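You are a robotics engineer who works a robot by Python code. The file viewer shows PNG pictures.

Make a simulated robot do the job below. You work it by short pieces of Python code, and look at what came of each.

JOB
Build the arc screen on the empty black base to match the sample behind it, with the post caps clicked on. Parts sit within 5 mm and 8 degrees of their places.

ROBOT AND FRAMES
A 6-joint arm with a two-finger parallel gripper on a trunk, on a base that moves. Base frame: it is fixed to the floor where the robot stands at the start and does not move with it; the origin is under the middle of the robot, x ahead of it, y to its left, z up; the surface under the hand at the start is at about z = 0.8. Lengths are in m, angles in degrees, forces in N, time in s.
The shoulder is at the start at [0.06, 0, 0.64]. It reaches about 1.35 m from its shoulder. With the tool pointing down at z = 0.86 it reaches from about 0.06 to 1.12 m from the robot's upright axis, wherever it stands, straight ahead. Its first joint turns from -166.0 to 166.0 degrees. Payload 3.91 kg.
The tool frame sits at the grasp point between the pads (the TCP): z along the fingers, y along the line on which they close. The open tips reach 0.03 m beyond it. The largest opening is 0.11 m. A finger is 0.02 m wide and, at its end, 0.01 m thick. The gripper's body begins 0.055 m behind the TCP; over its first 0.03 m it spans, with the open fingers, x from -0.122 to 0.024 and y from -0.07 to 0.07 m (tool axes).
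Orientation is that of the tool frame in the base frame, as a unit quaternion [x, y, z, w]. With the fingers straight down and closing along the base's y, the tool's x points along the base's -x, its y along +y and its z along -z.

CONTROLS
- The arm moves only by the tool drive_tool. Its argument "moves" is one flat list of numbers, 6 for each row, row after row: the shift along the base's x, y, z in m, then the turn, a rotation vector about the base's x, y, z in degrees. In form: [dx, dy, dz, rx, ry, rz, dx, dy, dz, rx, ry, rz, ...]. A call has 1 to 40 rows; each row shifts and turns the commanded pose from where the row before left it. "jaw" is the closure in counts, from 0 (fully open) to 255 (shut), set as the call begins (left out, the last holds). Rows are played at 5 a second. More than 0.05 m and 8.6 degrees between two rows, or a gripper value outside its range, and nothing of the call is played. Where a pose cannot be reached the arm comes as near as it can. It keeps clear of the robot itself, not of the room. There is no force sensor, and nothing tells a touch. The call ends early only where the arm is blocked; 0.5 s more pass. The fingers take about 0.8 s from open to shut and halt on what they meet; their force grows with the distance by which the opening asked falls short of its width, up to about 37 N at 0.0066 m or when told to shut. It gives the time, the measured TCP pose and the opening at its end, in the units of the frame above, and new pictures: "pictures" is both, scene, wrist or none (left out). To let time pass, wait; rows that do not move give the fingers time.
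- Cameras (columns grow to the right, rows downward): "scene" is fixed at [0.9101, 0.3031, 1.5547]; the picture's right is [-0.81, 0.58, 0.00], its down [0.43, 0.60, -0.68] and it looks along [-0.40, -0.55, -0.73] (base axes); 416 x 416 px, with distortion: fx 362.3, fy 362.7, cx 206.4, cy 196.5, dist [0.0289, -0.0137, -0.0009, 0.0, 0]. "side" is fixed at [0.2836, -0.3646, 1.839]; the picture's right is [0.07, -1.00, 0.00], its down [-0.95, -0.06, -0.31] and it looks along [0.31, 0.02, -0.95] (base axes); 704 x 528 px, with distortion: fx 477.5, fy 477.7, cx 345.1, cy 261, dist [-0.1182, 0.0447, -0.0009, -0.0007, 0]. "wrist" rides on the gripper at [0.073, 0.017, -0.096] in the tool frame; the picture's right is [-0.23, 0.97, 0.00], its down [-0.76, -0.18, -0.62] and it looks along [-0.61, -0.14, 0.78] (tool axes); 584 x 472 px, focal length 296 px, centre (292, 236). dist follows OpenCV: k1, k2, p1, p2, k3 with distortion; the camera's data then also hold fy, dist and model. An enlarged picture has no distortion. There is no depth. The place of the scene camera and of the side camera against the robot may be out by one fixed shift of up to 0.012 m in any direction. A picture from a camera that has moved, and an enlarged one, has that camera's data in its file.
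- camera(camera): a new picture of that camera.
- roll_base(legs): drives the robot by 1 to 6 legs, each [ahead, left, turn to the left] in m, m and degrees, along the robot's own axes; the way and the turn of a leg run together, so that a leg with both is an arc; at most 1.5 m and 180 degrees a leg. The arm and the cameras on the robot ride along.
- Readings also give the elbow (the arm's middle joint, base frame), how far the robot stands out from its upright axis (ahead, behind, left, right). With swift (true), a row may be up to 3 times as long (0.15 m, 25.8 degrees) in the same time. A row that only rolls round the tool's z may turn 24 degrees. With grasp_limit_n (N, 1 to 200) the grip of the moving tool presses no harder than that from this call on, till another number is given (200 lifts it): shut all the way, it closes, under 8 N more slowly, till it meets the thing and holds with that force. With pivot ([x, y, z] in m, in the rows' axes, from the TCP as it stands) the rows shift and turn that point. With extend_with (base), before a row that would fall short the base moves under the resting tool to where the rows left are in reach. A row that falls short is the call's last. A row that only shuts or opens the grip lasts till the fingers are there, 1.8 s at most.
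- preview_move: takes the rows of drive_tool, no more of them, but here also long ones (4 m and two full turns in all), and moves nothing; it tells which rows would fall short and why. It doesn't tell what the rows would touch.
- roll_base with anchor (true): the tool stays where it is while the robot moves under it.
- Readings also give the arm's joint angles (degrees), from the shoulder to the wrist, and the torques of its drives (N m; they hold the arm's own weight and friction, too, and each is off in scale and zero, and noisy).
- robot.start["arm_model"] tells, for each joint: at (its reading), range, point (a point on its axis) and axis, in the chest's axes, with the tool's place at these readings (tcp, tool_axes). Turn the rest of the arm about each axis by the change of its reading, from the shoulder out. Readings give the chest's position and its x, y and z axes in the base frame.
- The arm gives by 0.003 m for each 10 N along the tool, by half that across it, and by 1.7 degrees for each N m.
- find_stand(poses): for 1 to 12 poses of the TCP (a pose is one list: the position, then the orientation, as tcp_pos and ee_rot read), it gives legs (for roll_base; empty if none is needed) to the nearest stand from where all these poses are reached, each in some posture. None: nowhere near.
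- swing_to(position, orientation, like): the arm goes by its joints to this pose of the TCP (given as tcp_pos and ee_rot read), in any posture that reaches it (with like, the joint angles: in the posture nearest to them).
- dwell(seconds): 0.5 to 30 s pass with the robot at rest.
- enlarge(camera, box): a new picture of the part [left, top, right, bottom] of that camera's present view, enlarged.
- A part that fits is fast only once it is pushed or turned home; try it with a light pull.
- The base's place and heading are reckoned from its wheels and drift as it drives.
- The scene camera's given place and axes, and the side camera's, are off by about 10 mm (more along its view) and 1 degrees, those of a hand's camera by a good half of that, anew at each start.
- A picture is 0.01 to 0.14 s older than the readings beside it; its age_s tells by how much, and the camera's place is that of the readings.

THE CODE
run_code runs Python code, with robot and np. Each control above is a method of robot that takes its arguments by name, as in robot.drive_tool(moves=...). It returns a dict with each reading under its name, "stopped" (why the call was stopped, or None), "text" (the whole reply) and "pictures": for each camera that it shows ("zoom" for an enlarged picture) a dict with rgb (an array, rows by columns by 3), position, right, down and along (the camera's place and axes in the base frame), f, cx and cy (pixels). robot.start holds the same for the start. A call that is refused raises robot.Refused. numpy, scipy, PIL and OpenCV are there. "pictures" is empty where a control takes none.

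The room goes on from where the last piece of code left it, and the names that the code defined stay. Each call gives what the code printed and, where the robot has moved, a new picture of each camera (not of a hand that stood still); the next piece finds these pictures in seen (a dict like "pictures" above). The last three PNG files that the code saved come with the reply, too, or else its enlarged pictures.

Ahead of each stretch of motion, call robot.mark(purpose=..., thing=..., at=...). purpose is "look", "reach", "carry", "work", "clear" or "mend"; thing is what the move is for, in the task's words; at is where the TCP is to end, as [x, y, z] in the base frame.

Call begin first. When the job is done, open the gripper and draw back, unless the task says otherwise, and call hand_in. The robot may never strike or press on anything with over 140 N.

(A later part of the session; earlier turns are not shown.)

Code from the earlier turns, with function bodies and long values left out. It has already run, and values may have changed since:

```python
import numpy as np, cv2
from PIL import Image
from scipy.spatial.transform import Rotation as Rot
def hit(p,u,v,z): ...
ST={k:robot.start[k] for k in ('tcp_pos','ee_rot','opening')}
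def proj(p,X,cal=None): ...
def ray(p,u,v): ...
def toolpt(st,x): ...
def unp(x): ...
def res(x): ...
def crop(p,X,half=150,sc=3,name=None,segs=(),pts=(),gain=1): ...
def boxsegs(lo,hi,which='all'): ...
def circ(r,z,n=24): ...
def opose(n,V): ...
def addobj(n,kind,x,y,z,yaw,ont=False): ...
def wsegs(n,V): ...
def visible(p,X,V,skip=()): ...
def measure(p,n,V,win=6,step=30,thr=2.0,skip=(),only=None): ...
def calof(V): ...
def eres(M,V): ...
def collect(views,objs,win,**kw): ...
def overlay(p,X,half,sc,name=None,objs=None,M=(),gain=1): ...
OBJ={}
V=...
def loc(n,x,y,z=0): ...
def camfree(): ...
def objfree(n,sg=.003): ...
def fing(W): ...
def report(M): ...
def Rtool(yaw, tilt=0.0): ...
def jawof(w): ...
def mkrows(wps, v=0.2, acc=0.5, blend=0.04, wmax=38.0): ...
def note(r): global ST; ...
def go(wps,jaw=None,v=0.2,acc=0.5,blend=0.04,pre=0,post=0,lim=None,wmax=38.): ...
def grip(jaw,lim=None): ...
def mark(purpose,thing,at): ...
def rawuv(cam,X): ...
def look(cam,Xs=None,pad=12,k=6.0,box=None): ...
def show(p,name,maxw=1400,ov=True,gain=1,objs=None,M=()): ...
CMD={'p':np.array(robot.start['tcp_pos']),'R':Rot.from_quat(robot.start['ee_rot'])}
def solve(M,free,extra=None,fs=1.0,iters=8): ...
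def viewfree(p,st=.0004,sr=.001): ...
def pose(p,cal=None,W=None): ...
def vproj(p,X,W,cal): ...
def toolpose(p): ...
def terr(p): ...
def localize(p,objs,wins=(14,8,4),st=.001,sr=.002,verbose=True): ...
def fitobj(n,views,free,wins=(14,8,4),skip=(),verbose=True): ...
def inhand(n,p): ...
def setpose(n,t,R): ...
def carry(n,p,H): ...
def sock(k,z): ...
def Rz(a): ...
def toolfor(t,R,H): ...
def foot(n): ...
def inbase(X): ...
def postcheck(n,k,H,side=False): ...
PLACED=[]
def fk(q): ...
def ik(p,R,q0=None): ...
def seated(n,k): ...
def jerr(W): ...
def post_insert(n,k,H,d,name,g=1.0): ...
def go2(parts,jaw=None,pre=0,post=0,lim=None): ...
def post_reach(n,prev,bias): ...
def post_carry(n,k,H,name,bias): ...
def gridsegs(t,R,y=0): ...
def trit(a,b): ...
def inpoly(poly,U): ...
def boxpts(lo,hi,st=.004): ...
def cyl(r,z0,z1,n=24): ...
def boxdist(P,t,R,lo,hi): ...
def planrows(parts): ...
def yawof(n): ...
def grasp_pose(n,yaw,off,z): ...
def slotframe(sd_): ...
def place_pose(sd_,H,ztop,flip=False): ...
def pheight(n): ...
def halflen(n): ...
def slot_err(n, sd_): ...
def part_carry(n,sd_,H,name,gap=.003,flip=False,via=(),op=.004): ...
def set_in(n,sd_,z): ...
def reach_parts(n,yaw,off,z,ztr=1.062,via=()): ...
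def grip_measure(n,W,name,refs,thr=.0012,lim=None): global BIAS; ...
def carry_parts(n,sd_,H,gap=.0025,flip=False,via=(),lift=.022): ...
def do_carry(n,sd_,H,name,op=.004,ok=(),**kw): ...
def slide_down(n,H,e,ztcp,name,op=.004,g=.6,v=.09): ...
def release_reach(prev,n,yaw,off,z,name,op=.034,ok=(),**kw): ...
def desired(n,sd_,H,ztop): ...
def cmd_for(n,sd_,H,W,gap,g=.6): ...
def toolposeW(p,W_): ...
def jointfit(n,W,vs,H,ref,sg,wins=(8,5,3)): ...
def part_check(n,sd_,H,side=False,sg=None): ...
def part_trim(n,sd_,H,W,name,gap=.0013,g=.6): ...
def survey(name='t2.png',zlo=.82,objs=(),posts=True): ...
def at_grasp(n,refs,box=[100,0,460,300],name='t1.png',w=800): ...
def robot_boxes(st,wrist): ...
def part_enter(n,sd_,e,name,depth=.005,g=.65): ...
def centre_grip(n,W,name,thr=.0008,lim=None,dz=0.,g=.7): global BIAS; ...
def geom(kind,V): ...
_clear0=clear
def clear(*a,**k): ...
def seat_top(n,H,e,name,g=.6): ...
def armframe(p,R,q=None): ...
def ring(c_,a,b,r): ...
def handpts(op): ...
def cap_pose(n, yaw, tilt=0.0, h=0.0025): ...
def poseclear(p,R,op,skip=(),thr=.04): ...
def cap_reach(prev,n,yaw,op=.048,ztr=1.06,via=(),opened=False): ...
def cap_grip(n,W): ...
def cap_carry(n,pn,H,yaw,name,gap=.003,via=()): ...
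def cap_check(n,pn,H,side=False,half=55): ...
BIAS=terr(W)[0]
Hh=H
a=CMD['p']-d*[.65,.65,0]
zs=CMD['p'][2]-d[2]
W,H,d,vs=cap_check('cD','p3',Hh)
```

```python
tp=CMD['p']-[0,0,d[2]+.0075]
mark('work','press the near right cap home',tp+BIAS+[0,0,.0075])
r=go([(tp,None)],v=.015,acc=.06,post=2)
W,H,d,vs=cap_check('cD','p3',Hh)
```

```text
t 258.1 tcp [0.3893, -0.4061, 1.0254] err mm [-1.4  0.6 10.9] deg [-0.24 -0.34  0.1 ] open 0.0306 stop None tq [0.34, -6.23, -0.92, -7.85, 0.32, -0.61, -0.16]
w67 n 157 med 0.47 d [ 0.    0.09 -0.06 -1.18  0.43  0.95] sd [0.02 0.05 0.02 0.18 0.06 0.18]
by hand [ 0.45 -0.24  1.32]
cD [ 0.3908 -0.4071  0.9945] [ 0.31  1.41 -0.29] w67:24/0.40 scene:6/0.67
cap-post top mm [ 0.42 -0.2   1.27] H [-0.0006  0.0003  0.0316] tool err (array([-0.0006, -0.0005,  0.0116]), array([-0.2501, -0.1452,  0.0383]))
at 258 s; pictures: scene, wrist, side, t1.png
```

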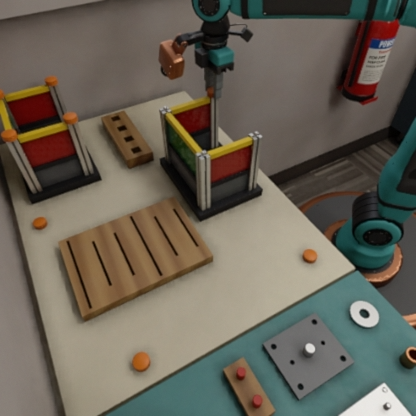

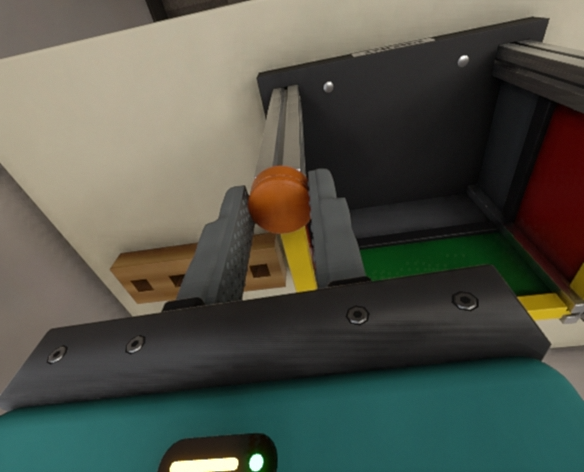

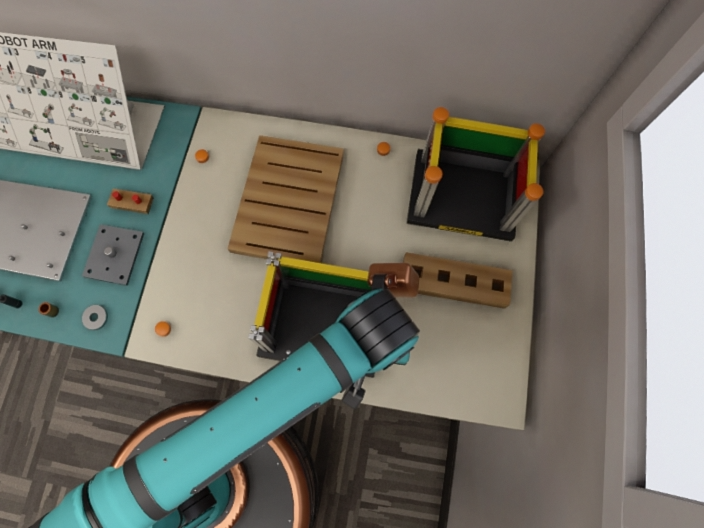

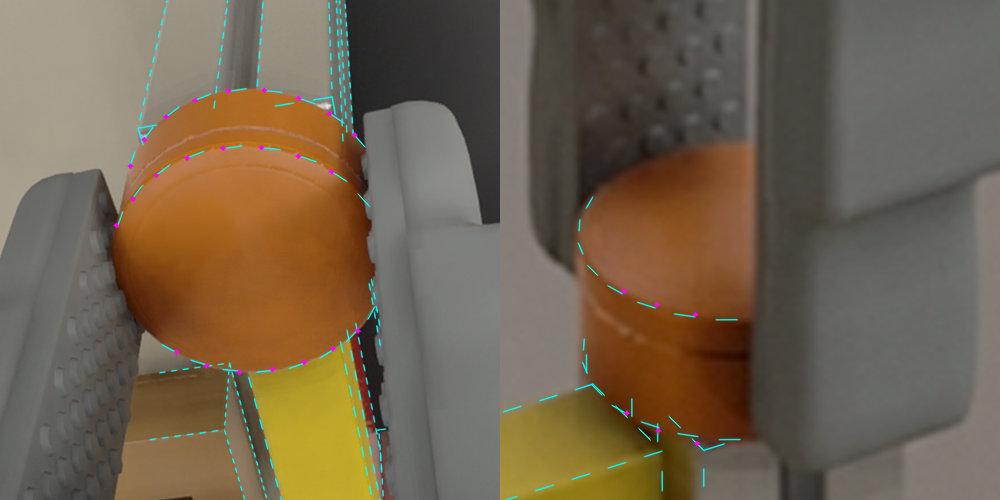

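```python
Cb=look('scene',[opose('p3',V)[0]],pad=10)
tp=CMD['p']+[0,0,terr(W)[0][2]-.003+.003]
mark('work','light pull on the near right cap',tp+BIAS)
r=go([(tp,None)],v=.03,acc=.1,post=2)
W,H,d,vs=cap_check('cD','p3',Hh)
q=opose('p3',V)[0]
Image.fromarray(np.hstack([crop(p,q+[0,0,.002],45,6,gain=1.5) for p in(Cb,vs[1])])).save('t2.png')
```

```text
t 259.4 tcp [0.3889, -0.4071, 1.0287] err mm [-1.8 -0.4  2.6] deg [-0.13 -0.34  0.1 ] open 0.0306 stop None tq [0.04, -15.99, -0.9, -19.53, 0.08, -0.07, -0.15]
w68 n 148 med 0.46 d [ 0.   -0.   -0.12  0.42  0.44  0.42] sd [0.02 0.04 0.02 0.15 0.07 0.16]
by hand [ 0.38 -0.23  3.42]
cD [ 0.3908 -0.4071  0.9965] [ 0.36  1.46 -0.29] w68:23/0.38 scene:6/0.68
cap-post top mm [ 0.41 -0.19  3.29] H [-0.0006  0.0002  0.0317] tool err (array([-0.0006, -0.0005,  0.0021]), array([-0.206 , -0.1208,  0.0322]))
at 259 s; pictures: scene, wrist, side, t1.png, t2.png
```

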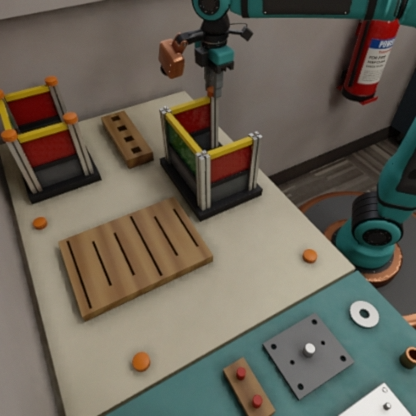

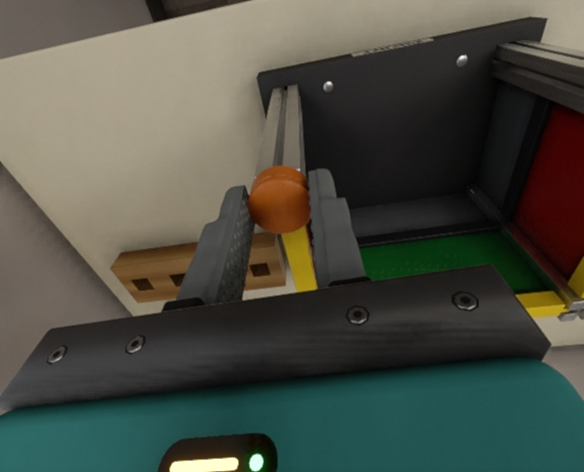

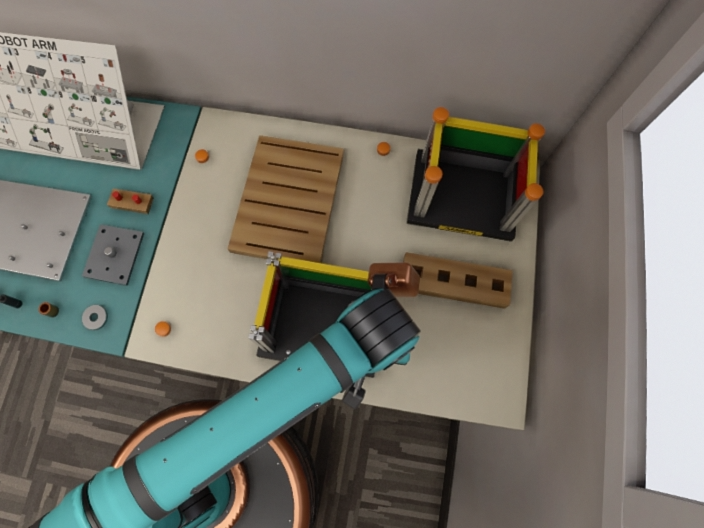

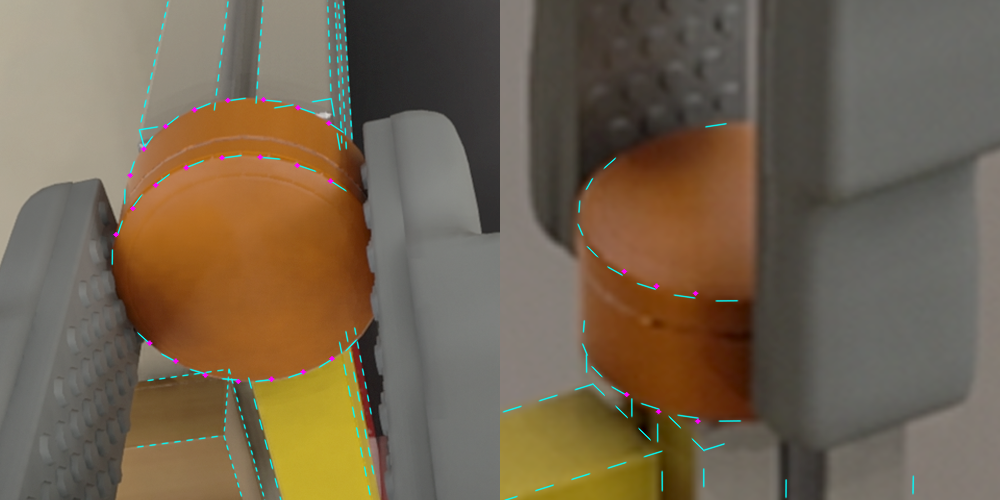

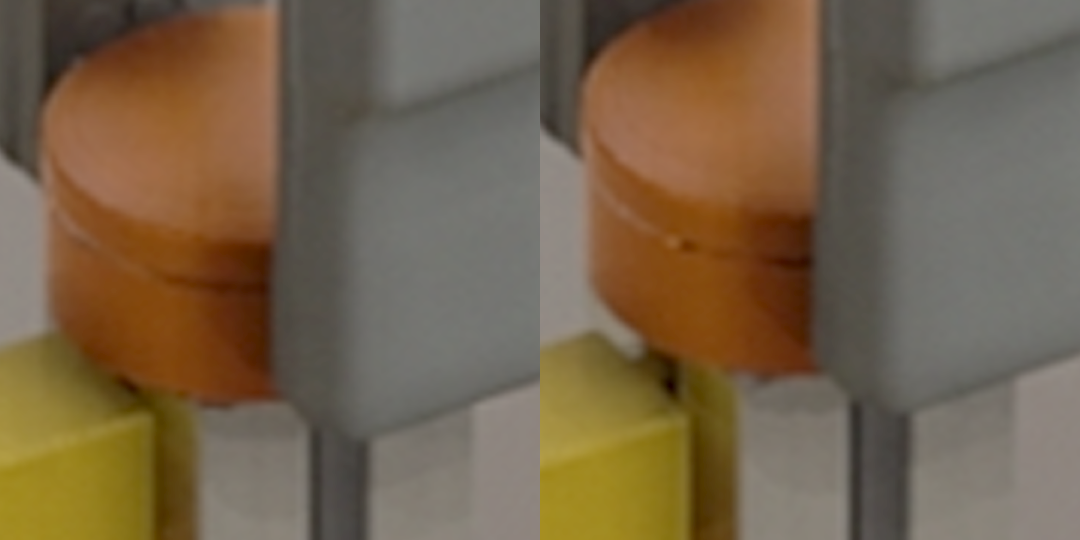

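```python
tp=CMD['p']-[0,0,.002+.0105]
mark('work','seat the capped near right post',tp+BIAS+[0,0,.01])
r=go([(tp,None)],v=.03,acc=.1,post=1)
W,H,d,vs=cap_check('cD','p3',Hh)
```

```text
t 260.5 tcp [0.3892, -0.4063, 1.0261] err mm [-1.5  0.4 12.5] deg [-0.36 -0.45  0.1 ] open 0.0306 stop None tq [0.6, -5.46, -0.95, -7.44, 0.25, 0.05, -0.19]
w69 n 159 med 0.48 d [-0.   -0.07  0.01  1.15  0.83  0.31] sd [0.02 0.05 0.02 0.19 0.06 0.17]
by hand [-0.56  0.22  1.07]
cD [ 0.3898 -0.4067  0.994 ] [ 0.14  1.18 -0.24] w69:23/0.36 scene:6/0.70
cap-post top mm [-0.5   0.21  0.79] H [-0.0007  0.0002  0.0319] tool err (array([-0.0018,  0.0001,  0.0123]), array([-0.4461, -0.4711,  0.0846]))
at 261 s; pictures: scene, wrist, side, t1.png
```

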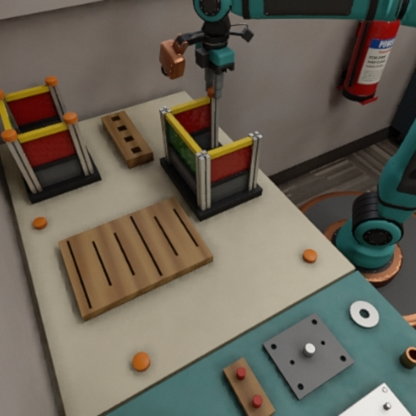

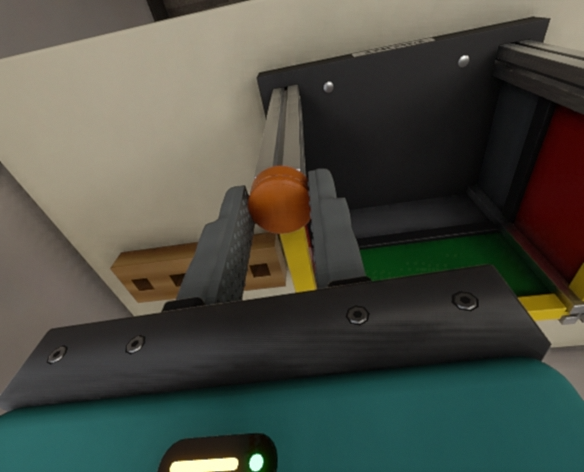

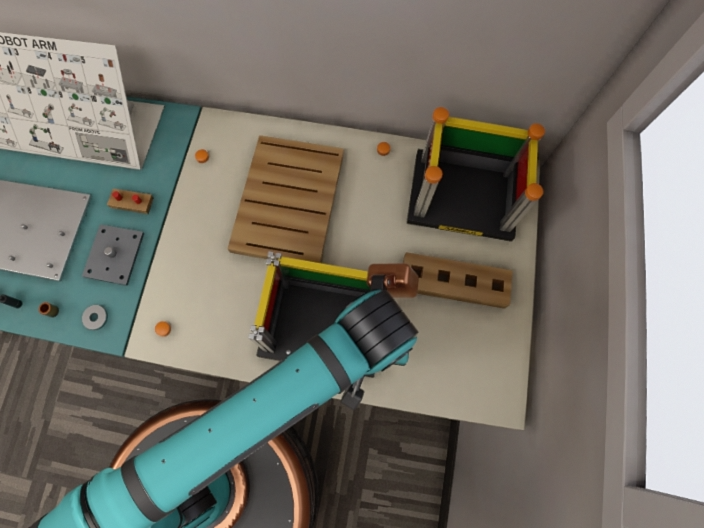

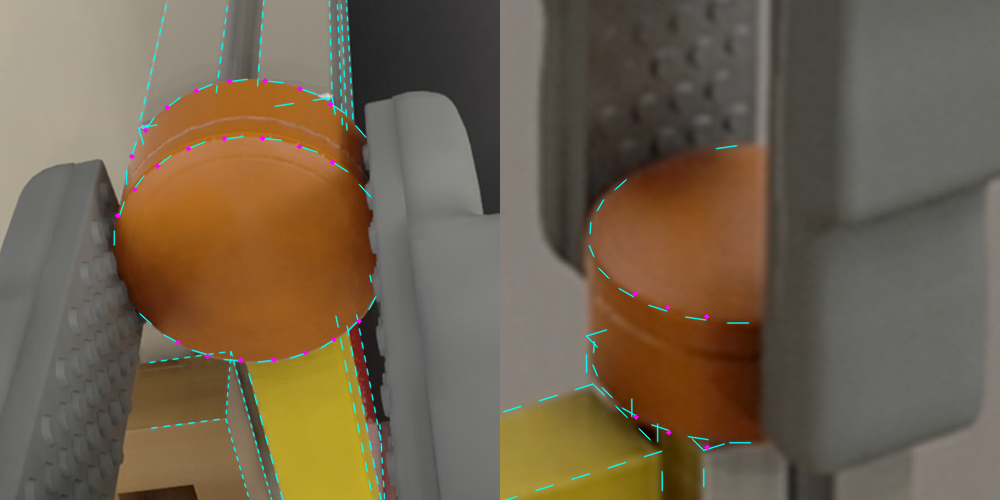

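```python
Sw=look('side',box=[440,0,704,200],k=2);Sf=look('side',box=[400,400,540,528],k=4);Cf=look('scene',box=[260,100,416,230],k=2.6)
show(Sw,'t1.png',1000,ov=False,gain=1.3);show(Sf,'t2.png',800,ov=False,gain=1.5);show(Cf,'t3.png',800,ov=False,gain=1.5)
for p,m in((Sw,1000),(Sf,800),(Cf,800)): h_,w_=p['rgb'].shape[:2];print(w_,h_,min(m/w_,m*.8/h_))
```

```text
765 571 1.3071895424836601
790 589 1.0126582278481013
416 416 1.5384615384615385
at 261 s; pictures: t1.png, t2.png, t3.png
```

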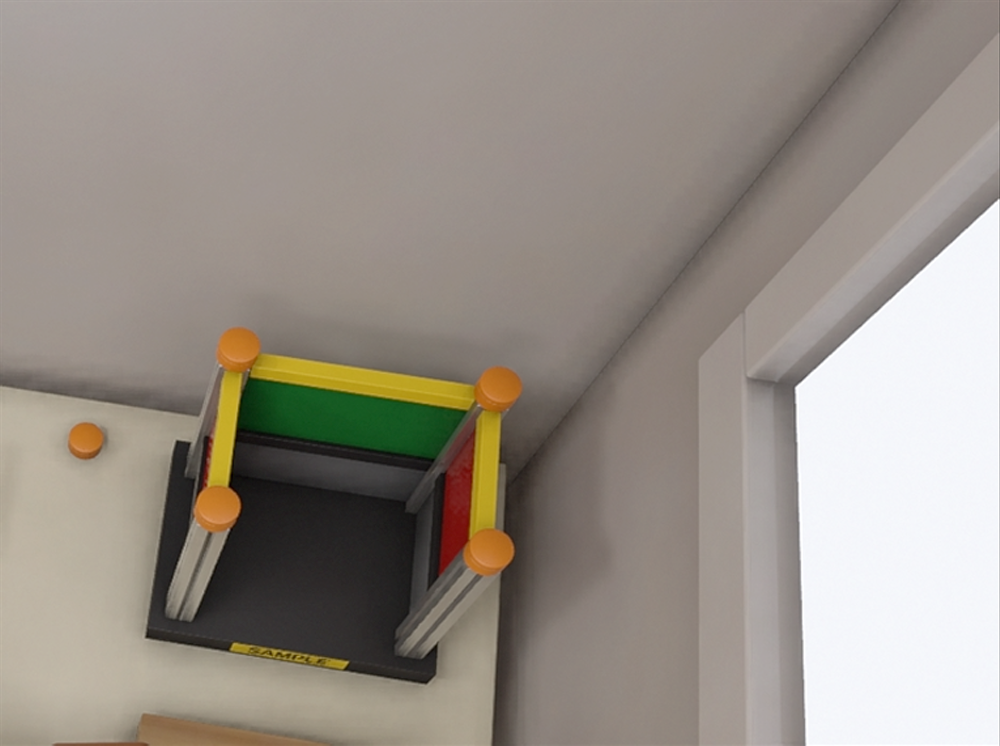

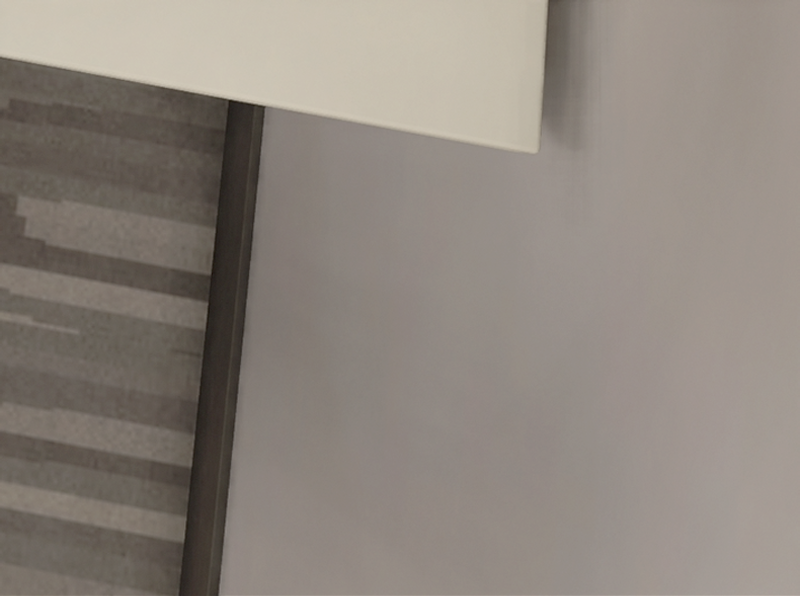

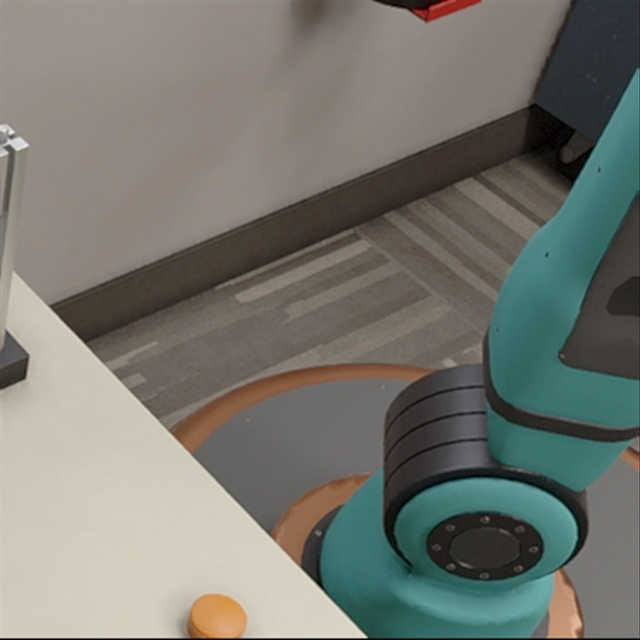

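```python
def plane(p,a,b,sc):
    o,d1=ray(p,a[0]/sc,a[1]/sc);_,d2=ray(p,b[0]/sc,b[1]/sc);n=np.cross(d1,d2);return o,n/np.linalg.norm(n)
print('foot side',hit(Sf,228/1.0127,102/1.0127,0),hit(Sf,179/1.0127,594/1.0127,0),'foot scene',hit(Cf,90/1.5385,341/1.5385,0),hit(Cf,527/1.5385,152/1.5385,0))
o1,n1=plane(Sf,(265,106),(219,594),1.0127);o2,n2=plane(Cf,(50,305),(530,105),1.5385)
dirw=np.cross(n1,n2);dirw/=np.linalg.norm(dirw);Pw_=np.linalg.solve(np.array([n1,n2,[1,0,0]]),[n1@o1,n2@o2,.1]);print('skirting top',Pw_,dirw)
yawT=np.radians(-6.3);ux=np.array([np.cos(yawT),np.sin(yawT),0]);uy=np.array([-ux[1],ux[0],0])
print('right wall uy',Pw_@uy,'table right edge',np.array([.57,-.784,0])@uy,'table far edge ux',np.array([.9856,-.16,0])@ux)
for a in((897,3),(700,247),(520,472)):
    o,dd=ray(Sw,a[0]/1.3072,a[1]/1.3072);Xc=o+dd*((Pw_-o)@uy)/(dd@uy);print('corner',Xc,'ux',Xc@ux)
print('cap C ux',opose('cC',V)[0]@ux,'cap B',opose('cB',V)[0]@ux)
```

```text
foot side [ 0.2879 -0.7695  0.    ] [-0.1033 -0.7257  0.    ] foot scene [-0.299  -0.7023  0.    ] [-1.1915 -0.6025  0.    ]
skirting top [ 0.1    -0.7573  0.1021] [-0.9938  0.1116 -0.001 ]
right wall uy -0.7417878302420466 table right edge -0.7167168317549651 table far edge ux 0.9972054074711925
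corner [ 0.9269 -0.8486  1.285 ] ux 1.0143846155040028
corner [ 0.9271 -0.8486  1.0825] ux 1.0146343810603091
corner [ 0.9251 -0.8484  0.7691] ux 1.012627405793967
cap C ux 0.9509984312907996 cap B 0.8557652267976235
at 261 s; pictures: none, as the robot has not moved
```

```python
def walls():
    addobj('wallB','wall',*(ux*1.012+uy*-.2)[:2],.8,-6.3);addobj('wallR','wall',*(ux*.6+uy*-.738)[:2],.8,-96.3)
def nowalls(): OBJ.pop('wallB');OBJ.pop('wallR')
def clear(*a,**k):
    walls()
    try: return _clear0(*a,**k)
    finally: nowalls()
setpose('cD',np.r_[opose('p3',V)[0][:2],.994],Rz(0));PLACED.append('cD')
walls();res_=[]
for yw in(105,115,125,135,145,160,173,185,-6):
    for tl in((0,6,10,14,18) if yw>0 else(-35,-42)):
        o,q=poseclear(*cap_pose('cC',yw,tl),.044,skip=['cC']);res_.append((o[0][1],yw,tl,o[:3],q))
nowalls()
for x in sorted(res_,key=lambda x:-x[0])[:8]: print(x[1:])
print(Rtool(125,10).apply([0,0,-1]))
```

```text
(125, 10, [('body-wallB', 12.6), ('camera-wallB', 14.3), ('copper-prack', 15.6)], array([  26.,   34.,   68.,   -5.,   69., -149.]))
(-6, -42, [('copper-wallB', 12.1), ('arm-scap1', 28.5), ('arm-sp1', 29.3)], array([ 31.,  24.,  90.,  33.,  31., -48.]))
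(105, 18, [('body-wallB', 9.8), ('copper-prack', 10.5), ('copper-table', 23.9)], array([  23.,   33.,   71.,  -15.,   66., -123.]))
(160, 18, [('copper-prack', 8.9), ('camera-wallB', 9.5), ('copper-table', 23.9)], array([  27.,   30.,   75.,    3.,   57., -188.]))
(125, 6, [('camera-wallB', 8.3), ('body-wallB', 8.7), ('arm-wallB', 19.9)], array([  26.,   36.,   65.,   -3.,   74., -150.]))
(115, 10, [('body-wallB', 8.2), ('copper-prack', 15.6), ('camera-sp2', 18.8)], array([  25.,   35.,   67.,   -7.,   71., -138.]))
(115, 14, [('copper-prack', 7.7), ('body-wallB', 11.3), ('camera-sp2', 22.6)], array([  25.,   33.,   70.,  -10.,   67., -136.]))
(125, 14, [('copper-prack', 7.7), ('body-wallB', 16.6), ('camera-wallB', 20.6)], array([  25.,   33.,   71.,   -8.,   65., -148.]))
[-0.0996  0.1422  0.9848]
at 261 s; pictures: none, as the robot has not moved
```

```python
def unload(W,name):
    tp=CMD['p']+[0,0,terr(W)[0][2]-.003-.0008];mark('clear',name,tp+BIAS);go([(tp,None)],v=.04,acc=.2)
def cap_reach(prev,n,yaw,tilt=0.,op=.048,ztr=1.07,via=(),dry=False):
    g,R=cap_pose(n,yaw,tilt);g=g-BIAS;z=max(ztr-BIAS[2],CMD['p'][2]+.04)
    parts=[([(np.r_[CMD['p'][:2],z],None,.02)]+list(via)+[(np.r_[g[:2],z],R,.03),(g,R)],dict(v=.2,acc=.33))]
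    out=clear(parts,op);bad={k:v for k,v in out.items() if v[0]<.0045 and k!=('finger','table')}
    if bad: raise RuntimeError(str(bad))
    pv=robot.preview_move(moves=[float(x) for x in planrows(parts).ravel()])['text'];print(pv);assert 'every row' in pv
    if dry: return
    mark('clear',prev,np.r_[CMD['p'][:2],z]);grip(jawof(op))
    mark('reach','post cap',g+BIAS);go2(parts,post=2)
unload(W,'near right cap')
BIAS=np.array([-.0013,0,.002])
cap_reach('near right cap','cC',125.,10.,op=.047)
W=at_grasp('cC',['prack','sample'],box=[100,0,520,300],w=1000)
```

```text
t 261.4 tcp [0.3892, -0.4072, 1.0262] err mm [-1.5 -0.5  4.2] deg [-0.24 -0.34  0.1 ] open 0.0306 stop None tq [0.19, -15.12, -0.71, -16.78, 0.35, -0.12, -0.21]
rows 27 end q [  26.   34.   68.   -5.   69. -149.] close: {'finger-table': (2.3, 26), 'finger-cC': (8.0, 25), 'finger-cD': (8.4, 0), 'finger-p3': (11.5, 0), 'body-wallB': (12.6, 20), 'camera-wallB': (14.3, 20), 'copper-prack': (15.6, 26), 'finger-y2': (17.1, 0)}
every row is in reach
t 262.2 tcp [0.3898, -0.4065, 1.0244] err mm [-0.9  0.2  2.4] deg [-0.13 -0.34  0.1 ] open 0.0467 stop None tq [-0.38, -15.57, -0.88, -18.88, 0.07, -0.27, -0.19]
t 268.4 tcp [0.9065, -0.4247, 0.8375] err mm [-1.6  0.7  5.6] deg [ 0.48  0.3  -0.34] open 0.0467 stop None tq [0.18, -48.05, -0.33, -18.43, 0.12, -0.14, -0.23]
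w70 n 45 med 0.37 d [-0.15  0.01 -0.01 -0.49 -0.35  0.57] sd [0.1  0.11 0.07 0.07 0.07 0.11]
tool err (array([-0.0023,  0.0008,  0.0036]), array([ 0.3745,  0.2845, -0.163 ])) in hand [-0.0002 -0.0004  0.0358]
at 268 s; pictures: scene, wrist, side, t1.png
```

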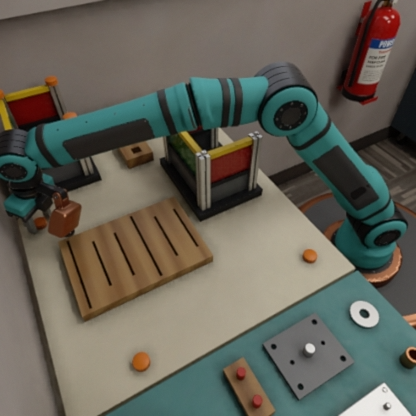

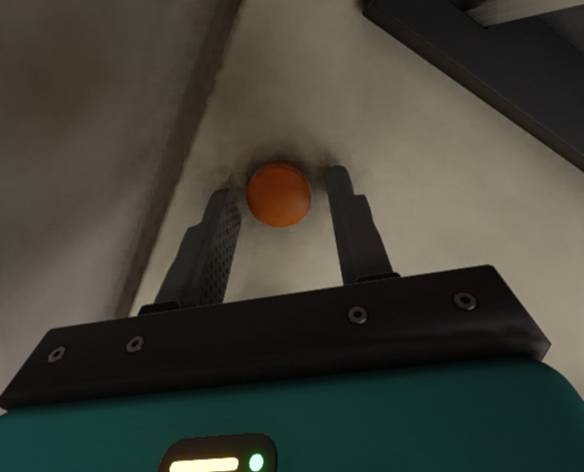

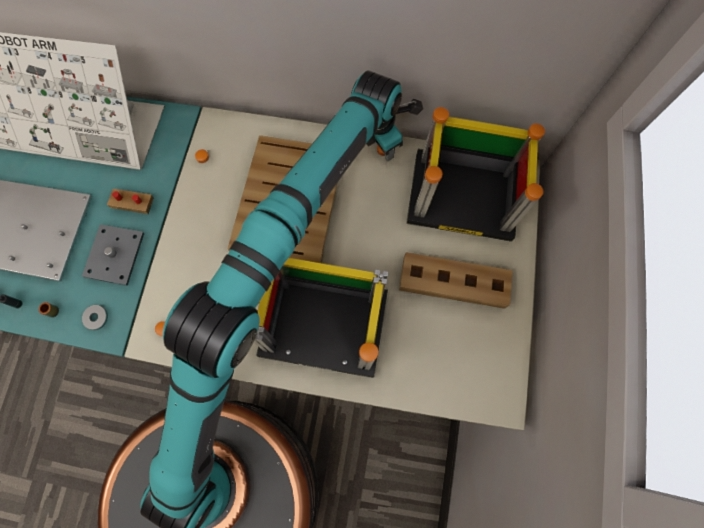

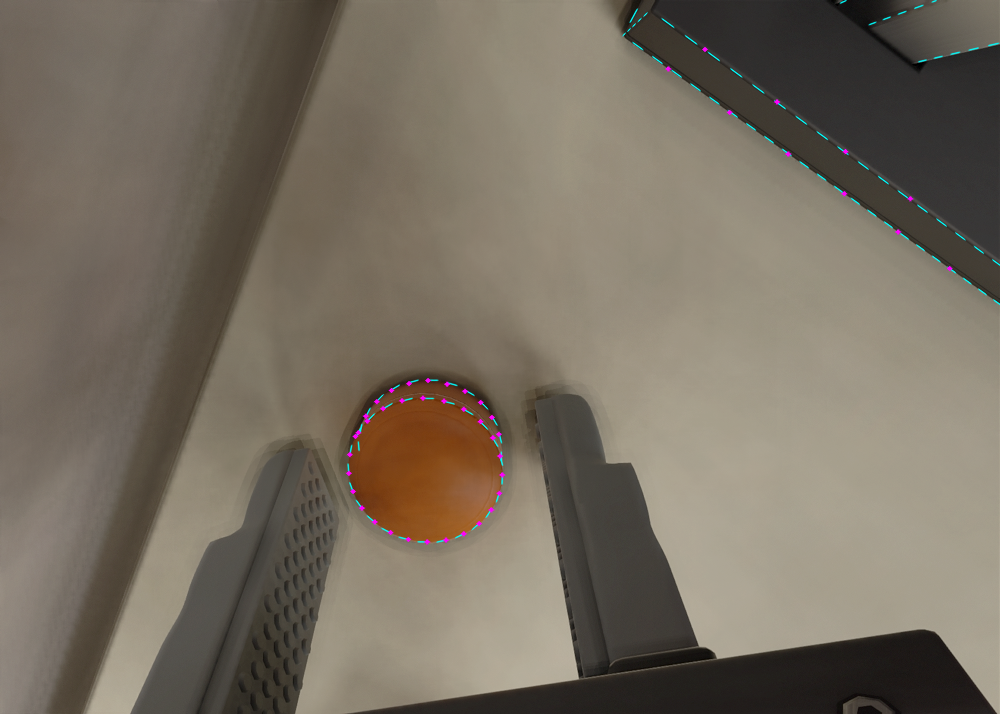

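```python
def cap_carry(n,pn,H,yaw,name,tilt=0.,gap=.003,via=()):
    Rt=Rtool(yaw,tilt);top=opose(pn,V)[0];tp=np.r_[top[:2],1.0035+gap]-Rt.apply(H[0])-BIAS;zc=tp[2]+.025
    parts=[([(np.r_[CMD['p'][:2],zc],None,.02)]+list(via)+[(np.r_[tp[:2],zc],Rt,.014),(tp+[0,0,.008],Rt)],dict(v=.2,acc=.4)),([(tp,Rt)],dict(v=.015,acc=.06))]
    out=clear(parts,.032,held=(n,H));bad={k:v for k,v in out.items() if v[0]<.004 and k not in(('finger','table'),('held','table'),('held',pn))}
    if bad: raise RuntimeError(str(bad))
    mark('carry',name,tp+BIAS);go2(parts,post=3)
t_,R_=toolpose(W);BIAS=t_-CMD['p'];h,Hr=inhand('cC',W);h=h+R_.inv().apply([0,0,.0025]);h[1]=0
tp=CMD['p']-[0,0,.0025];mark('reach','post cap',tp+BIAS);go([(tp,None)],v=.03,acc=.1)
grip(255);H=(h,Hr)
BIAS=np.array([-.0014,0,.003])
cap_carry('cC','p4',H,-6.5,'post cap to the far right post',tilt=10.)
W,H,d,vs=cap_check('cC','p4',H)
```

```text
t 269.2 tcp [0.9063, -0.4262, 0.8332] err mm [-1.8 -0.8  3.8] deg [ 0.48  0.3  -0.34] open 0.0467 stop None tq [0.3, -48.34, -0.94, -18.38, 0.12, -0.29, -0.11]
t 269.8 tcp [0.9065, -0.4266, 0.833] err mm [-1.6 -1.2  3.6] deg [ 0.57  0.26 -0.07] open 0.0306 stop None tq [0.36, -47.77, -1.17, -19.06, 0.04, -0.13, -0.15]
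rows 30 end q [ 40.   7.  86.  -6.  95. -34.] close: {'held-table': (1.9, 0), 'finger-table': (3.4, 0), 'held-p4': (3.4, 29), 'body-wallB': (12.7, 0), 'finger-p4': (13.4, 29), 'camera-wallB': (14.4, 0), 'held-yL': (15.3, 29), 'held-y2': (15.5, 29), 'copper-prack': (16.7, 0), 'finger-yL': (17.3, 29)}
t 276.4 tcp [0.5352, -0.4252, 1.039] err mm [-1.2 -2.   2.8] deg [-0.25 -0.33 -0.04] open 0.0306 stop None tq [0.21, -27.54, -1.16, -18.78, 0.09, 0.02, -0.13]
w71 n 158 med 0.31 d [0.02 0.03 0.   0.48 0.38 0.2 ] sd [0.03 0.03 0.02 0.11 0.07 0.33]
by hand [ 0.83 -1.62 13.7 ]
cC [ 0.5305 -0.4242  1.0063] [  -1.17   -0.68 -131.39] w71:23/0.24 scene:4/0.21
cap-post top mm [ 1.44 -1.6  13.27] H [-0.0004  0.0001  0.0336] tool err (array([-0.0007, -0.0015,  0.0033]), array([-0.292 , -0.292 ,  0.0127]))
at 276 s; pictures: scene, wrist, side, t1.png
```

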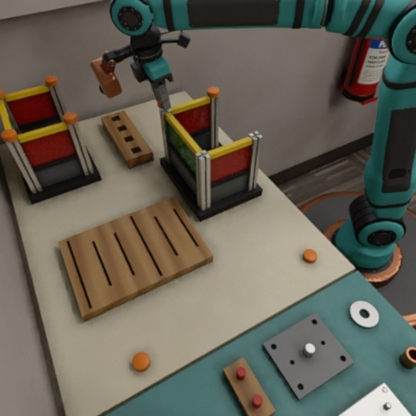

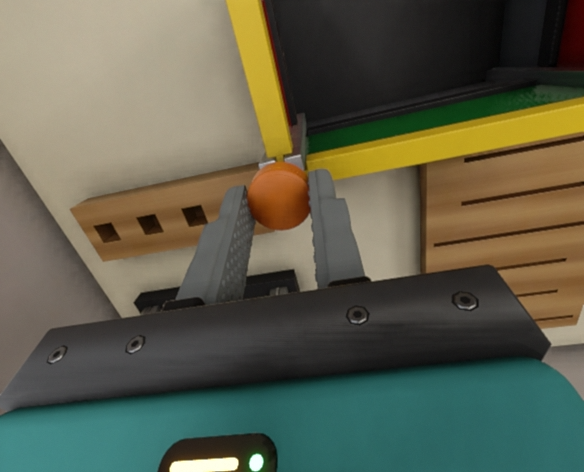

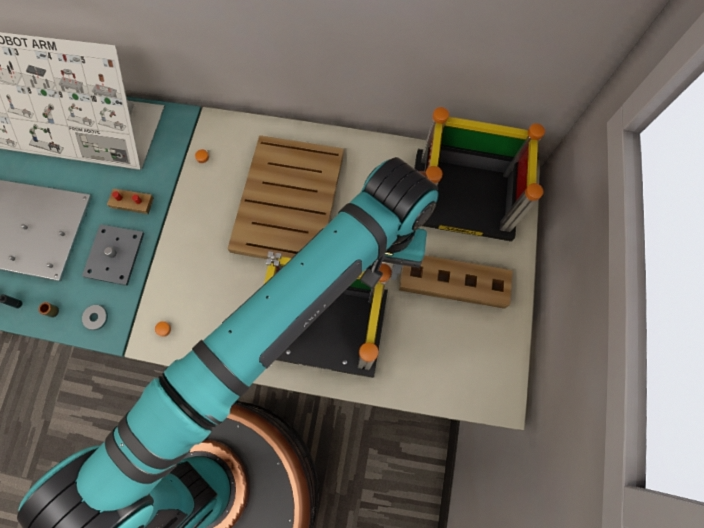

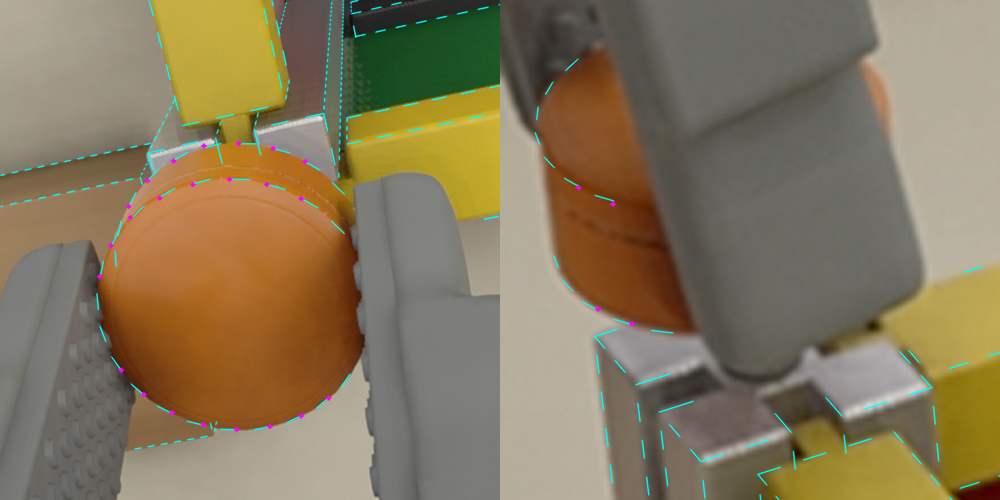

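```python
def cap_lower(n,pn,H,W,d,name,g=.68):
    global BIAS
    BIAS=terr(W)[0];a=CMD['p']-d*[g,g,0];zs=CMD['p'][2]-d[2]
    mark('carry',name,np.r_[a[:2],zs]+BIAS)
    go([(a,None,.0004),(np.r_[a[:2],zs+.002],None)],v=.015,acc=.06,post=1)
    return cap_check(n,pn,H)
Hh=H
W,H,d,vs=cap_lower('cC','p4',Hh,W,d,'post cap onto the far right pin')
```

```text
t 278.0 tcp [0.5333, -0.424, 1.0286] err mm [-2.1 -1.8  3.6] deg [-0.25 -0.33 -0.04] open 0.0306 stop None tq [0.76, -26.92, -0.87, -18.23, 0.11, -0.08, -0.19]
w72 n 141 med 0.27 d [0.03 0.03 0.09 0.79 0.3  0.29] sd [0.03 0.03 0.03 0.12 0.07 0.31]
by hand [ 0.44 -0.78  2.19]
cC [ 0.5295 -0.4233  0.9954] [  -1.44   -0.59 -131.4 ] w72:23/0.23 scene:5/0.38
cap-post top mm [ 0.45 -0.7   2.35] H [-0.0004  0.0001  0.0335] tool err (array([-0.0007, -0.0017,  0.0035]), array([-0.2682, -0.1894,  0.0406]))
at 278 s; pictures: scene, wrist, side, t1.png
```

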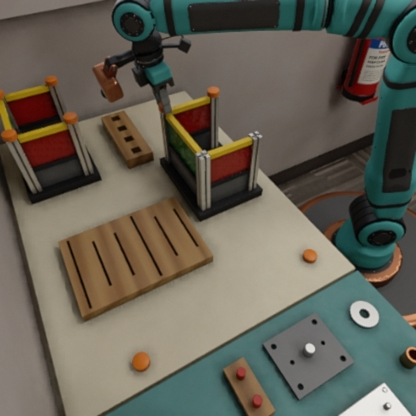

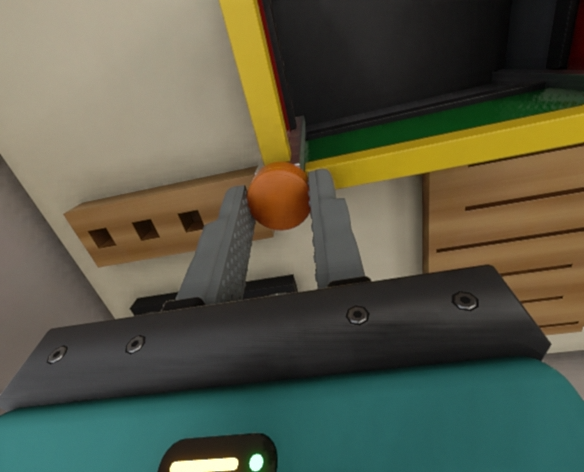

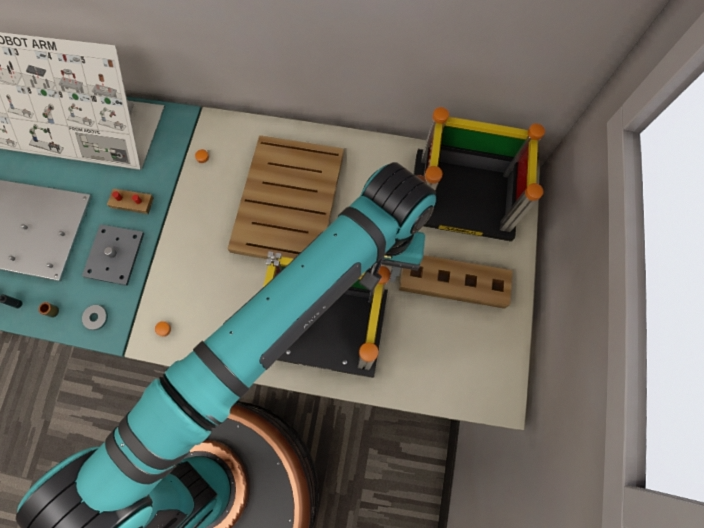

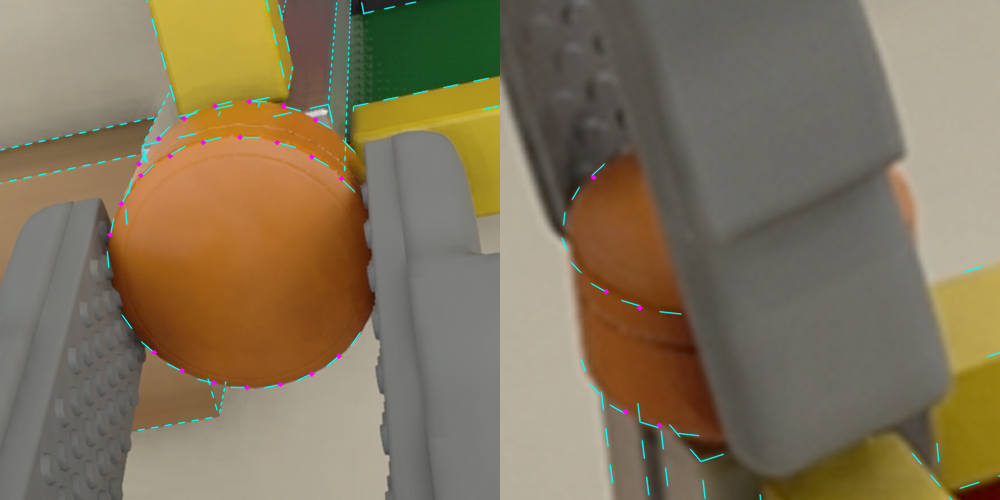

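```python
def cap_press_pull(n,pn,H,W,d,name):
    global BIAS
    BIAS=terr(W)[0];b0=BIAS[2];tp=CMD['p']-d*[.6,.6,0]-[0,0,d[2]-.0008+.0092]
    mark('work','press '+name+' home',tp+BIAS+[0,0,.009]);go([(tp,None)],v=.015,acc=.06,post=2)
    W1_,H1,d1,vs1=cap_check(n,pn,H)
    tp=CMD['p']+[0,0,terr(W1_)[0][2]-b0+.0035]
    mark('work','light pull on '+name,tp+BIAS);go([(tp,None)],v=.03,acc=.1,post=1)
    W2_,H2,d2,vs2=cap_check(n,pn,H);q=opose(pn,V)[0]
    a=np.hstack([crop(p,q+[0,0,.002],52,5,gain=1.5) for p in(vs1[1],vs2[1])])
    u=proj(W2_,opose(n,V)[0]+[0,0,.006]);b=np.hstack([crop(p,proj(p,toolpose(p)[0]+toolpose(p)[1].apply(H[0]+[0.008,0,0])),130,2,gain=1.3) for p in(W1_,W2_)])
    Image.fromarray(np.vstack([a,b])).save('t1.png');return W2_,d2
W,d=cap_press_pull('cC','p4',Hh,W,d,'the far right cap')
```

```text
t 279.5 tcp [0.5348, -0.4228, 1.0291] err mm [-0.3 -1.1 14.9] deg [-0.25 -0.33 -0.04] open 0.0306 stop None tq [-0.87, -14.45, -1.2, -8.35, 0.3, -0.81, -0.03]
w73 n 145 med 0.29 d [ 0.13 -0.08 -0.05  0.5  -0.34 -0.02] sd [0.03 0.03 0.03 0.12 0.06 0.3 ]
by hand [ 0.09 -0.16  0.99]
cC [ 0.5291 -0.4227  0.9941] [  -1.38   -0.57 -131.4 ] w73:24/0.17 scene:4/0.18
cap-post top mm [ 0.07 -0.1   1.03] H [-0.0004  0.0001  0.0336] tool err (array([-0.0008, -0.0015,  0.013 ]), array([-0.253 , -0.294 ,  0.0317]))
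t 280.7 tcp [0.5341, -0.422, 1.0296] err mm [-1.  -0.3  2.4] deg [-0.25 -0.45 -0.04] open 0.0306 stop None tq [1.03, -28.09, -1.23, -19.18, 0.04, 0.04, -0.18]
w74 n 146 med 0.28 d [ 0.08  0.11  0.13  1.1  -0.43  0.93] sd [0.03 0.03 0.03 0.12 0.07 0.31]
by hand [-0.13  0.08  2.81]
cC [ 0.5289 -0.4224  0.9958] [  -1.34   -0.57 -131.41] w74:23/0.19 scene:4/0.38
cap-post top mm [-0.12  0.14  2.78] H [-0.0004  0.0001  0.0336] tool err (array([-0.001 , -0.0013,  0.0018]), array([-0.285 , -0.2954,  0.022 ]))
at 281 s; pictures: scene, wrist, side, t1.png
```

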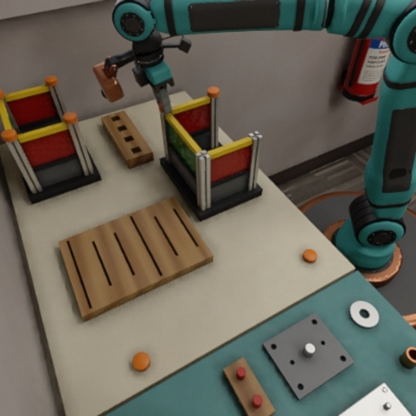

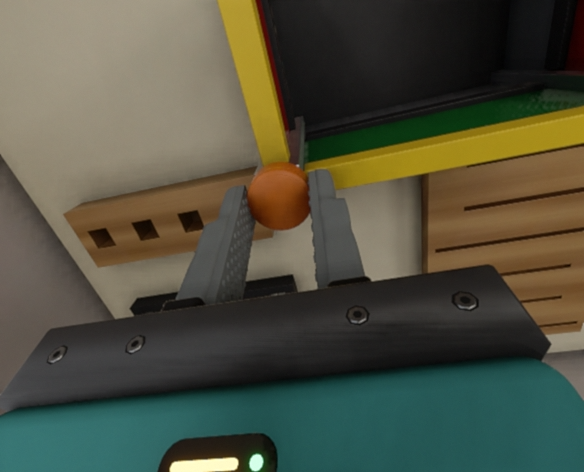

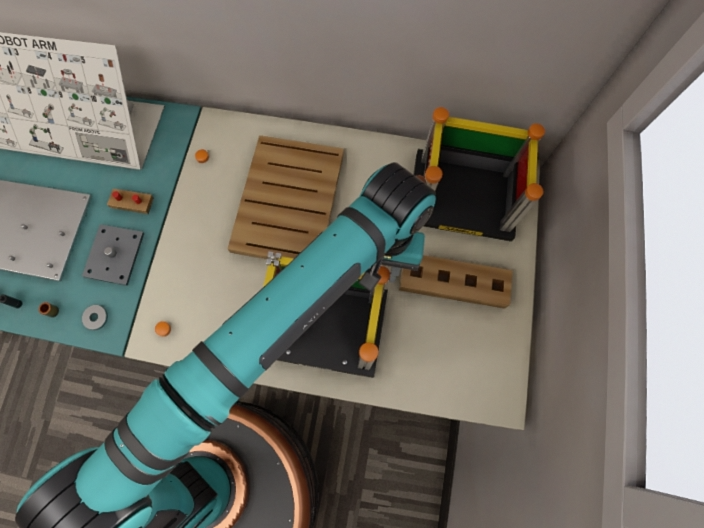

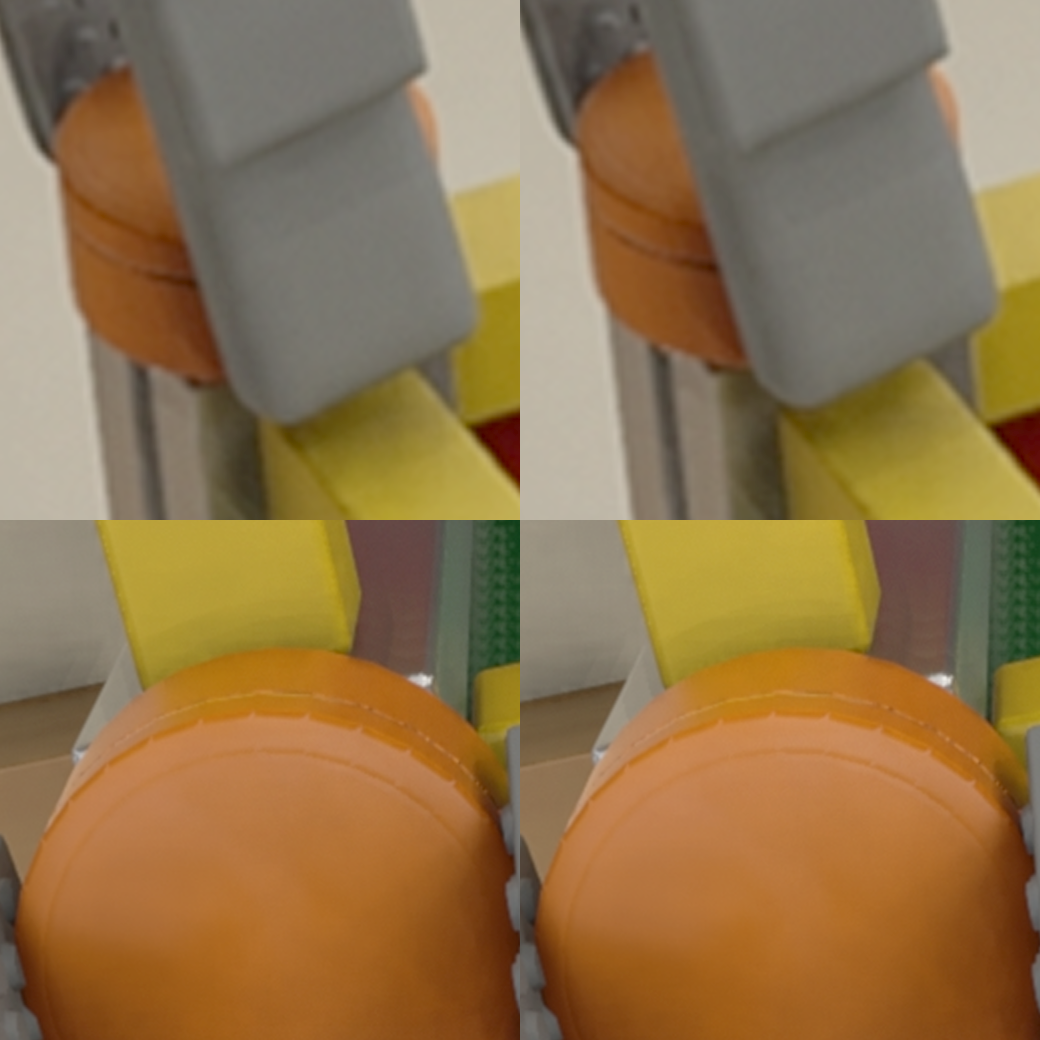

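```python
import inspect
print(CMD['p'], ST.get('tcp_pos'), terr(W), PLACED)
```

```text
[ 0.5351 -0.4217  1.0272] [0.5341, -0.422, 1.0296] (array([-0.001 , -0.0013,  0.0018]), array([-0.285 , -0.2954,  0.022 ])) ['p1', 'p2', 'p3', 'p4', 'g1', 'g2', 'gL', 'kL', 'k1', 'k2', 'r1', 'r2', 'G', 'yL', 'y1', 'y2', 'cD']
at 281 s; pictures: none, as the robot has not moved
```

```python
tp=CMD['p']-[0,0,.003]
mark('work','seat the far-right post again',tp+BIAS);go([(tp,None)],v=.03,acc=.1,post=1)
W,H2,d,vs=cap_check('cC','p4',Hh)
print(opose('cC',V)[0],ST['tcp_pos'])
print(opose('cB',V),opose('cA',V))
```

```text
t 281.4 tcp [0.5344, -0.423, 1.028] err mm [-0.7 -1.3  3.8] deg [-0.14 -0.46 -0.05] open 0.0306 stop None tq [-0.09, -27.85, -0.65, -19.95, -0.03, -0.14, -0.1]
w75 n 147 med 0.26 d [-0.14  0.07 -0.06  0.03  1.17 -0.16] sd [0.03 0.03 0.02 0.12 0.07 0.3 ]
by hand [0.01 0.05 1.18]
cC [ 0.529  -0.4224  0.9945] [  -1.37   -0.59 -131.45] w75:24/0.23 scene:4/0.27
cap-post top mm [-0.05  0.16  1.47] H [-0.0004  0.0002  0.0335] tool err (array([-0.0009, -0.0013,  0.0034]), array([-0.3328, -0.2557, -0.0072]))
[ 0.529  -0.4224  0.9945] [0.5344, -0.423, 1.028]
(array([0.8625, 0.0138, 0.8003]), array([[1., 0., 0.],
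       [0., 1., 0.],
       [0., 0., 1.]])) (array([0.4349, 0.0332, 0.8003]), array([[1., 0., 0.],
       [0., 1., 0.],
       [0., 0., 1.]]))
at 281 s; pictures: scene, wrist, side, t1.png
```

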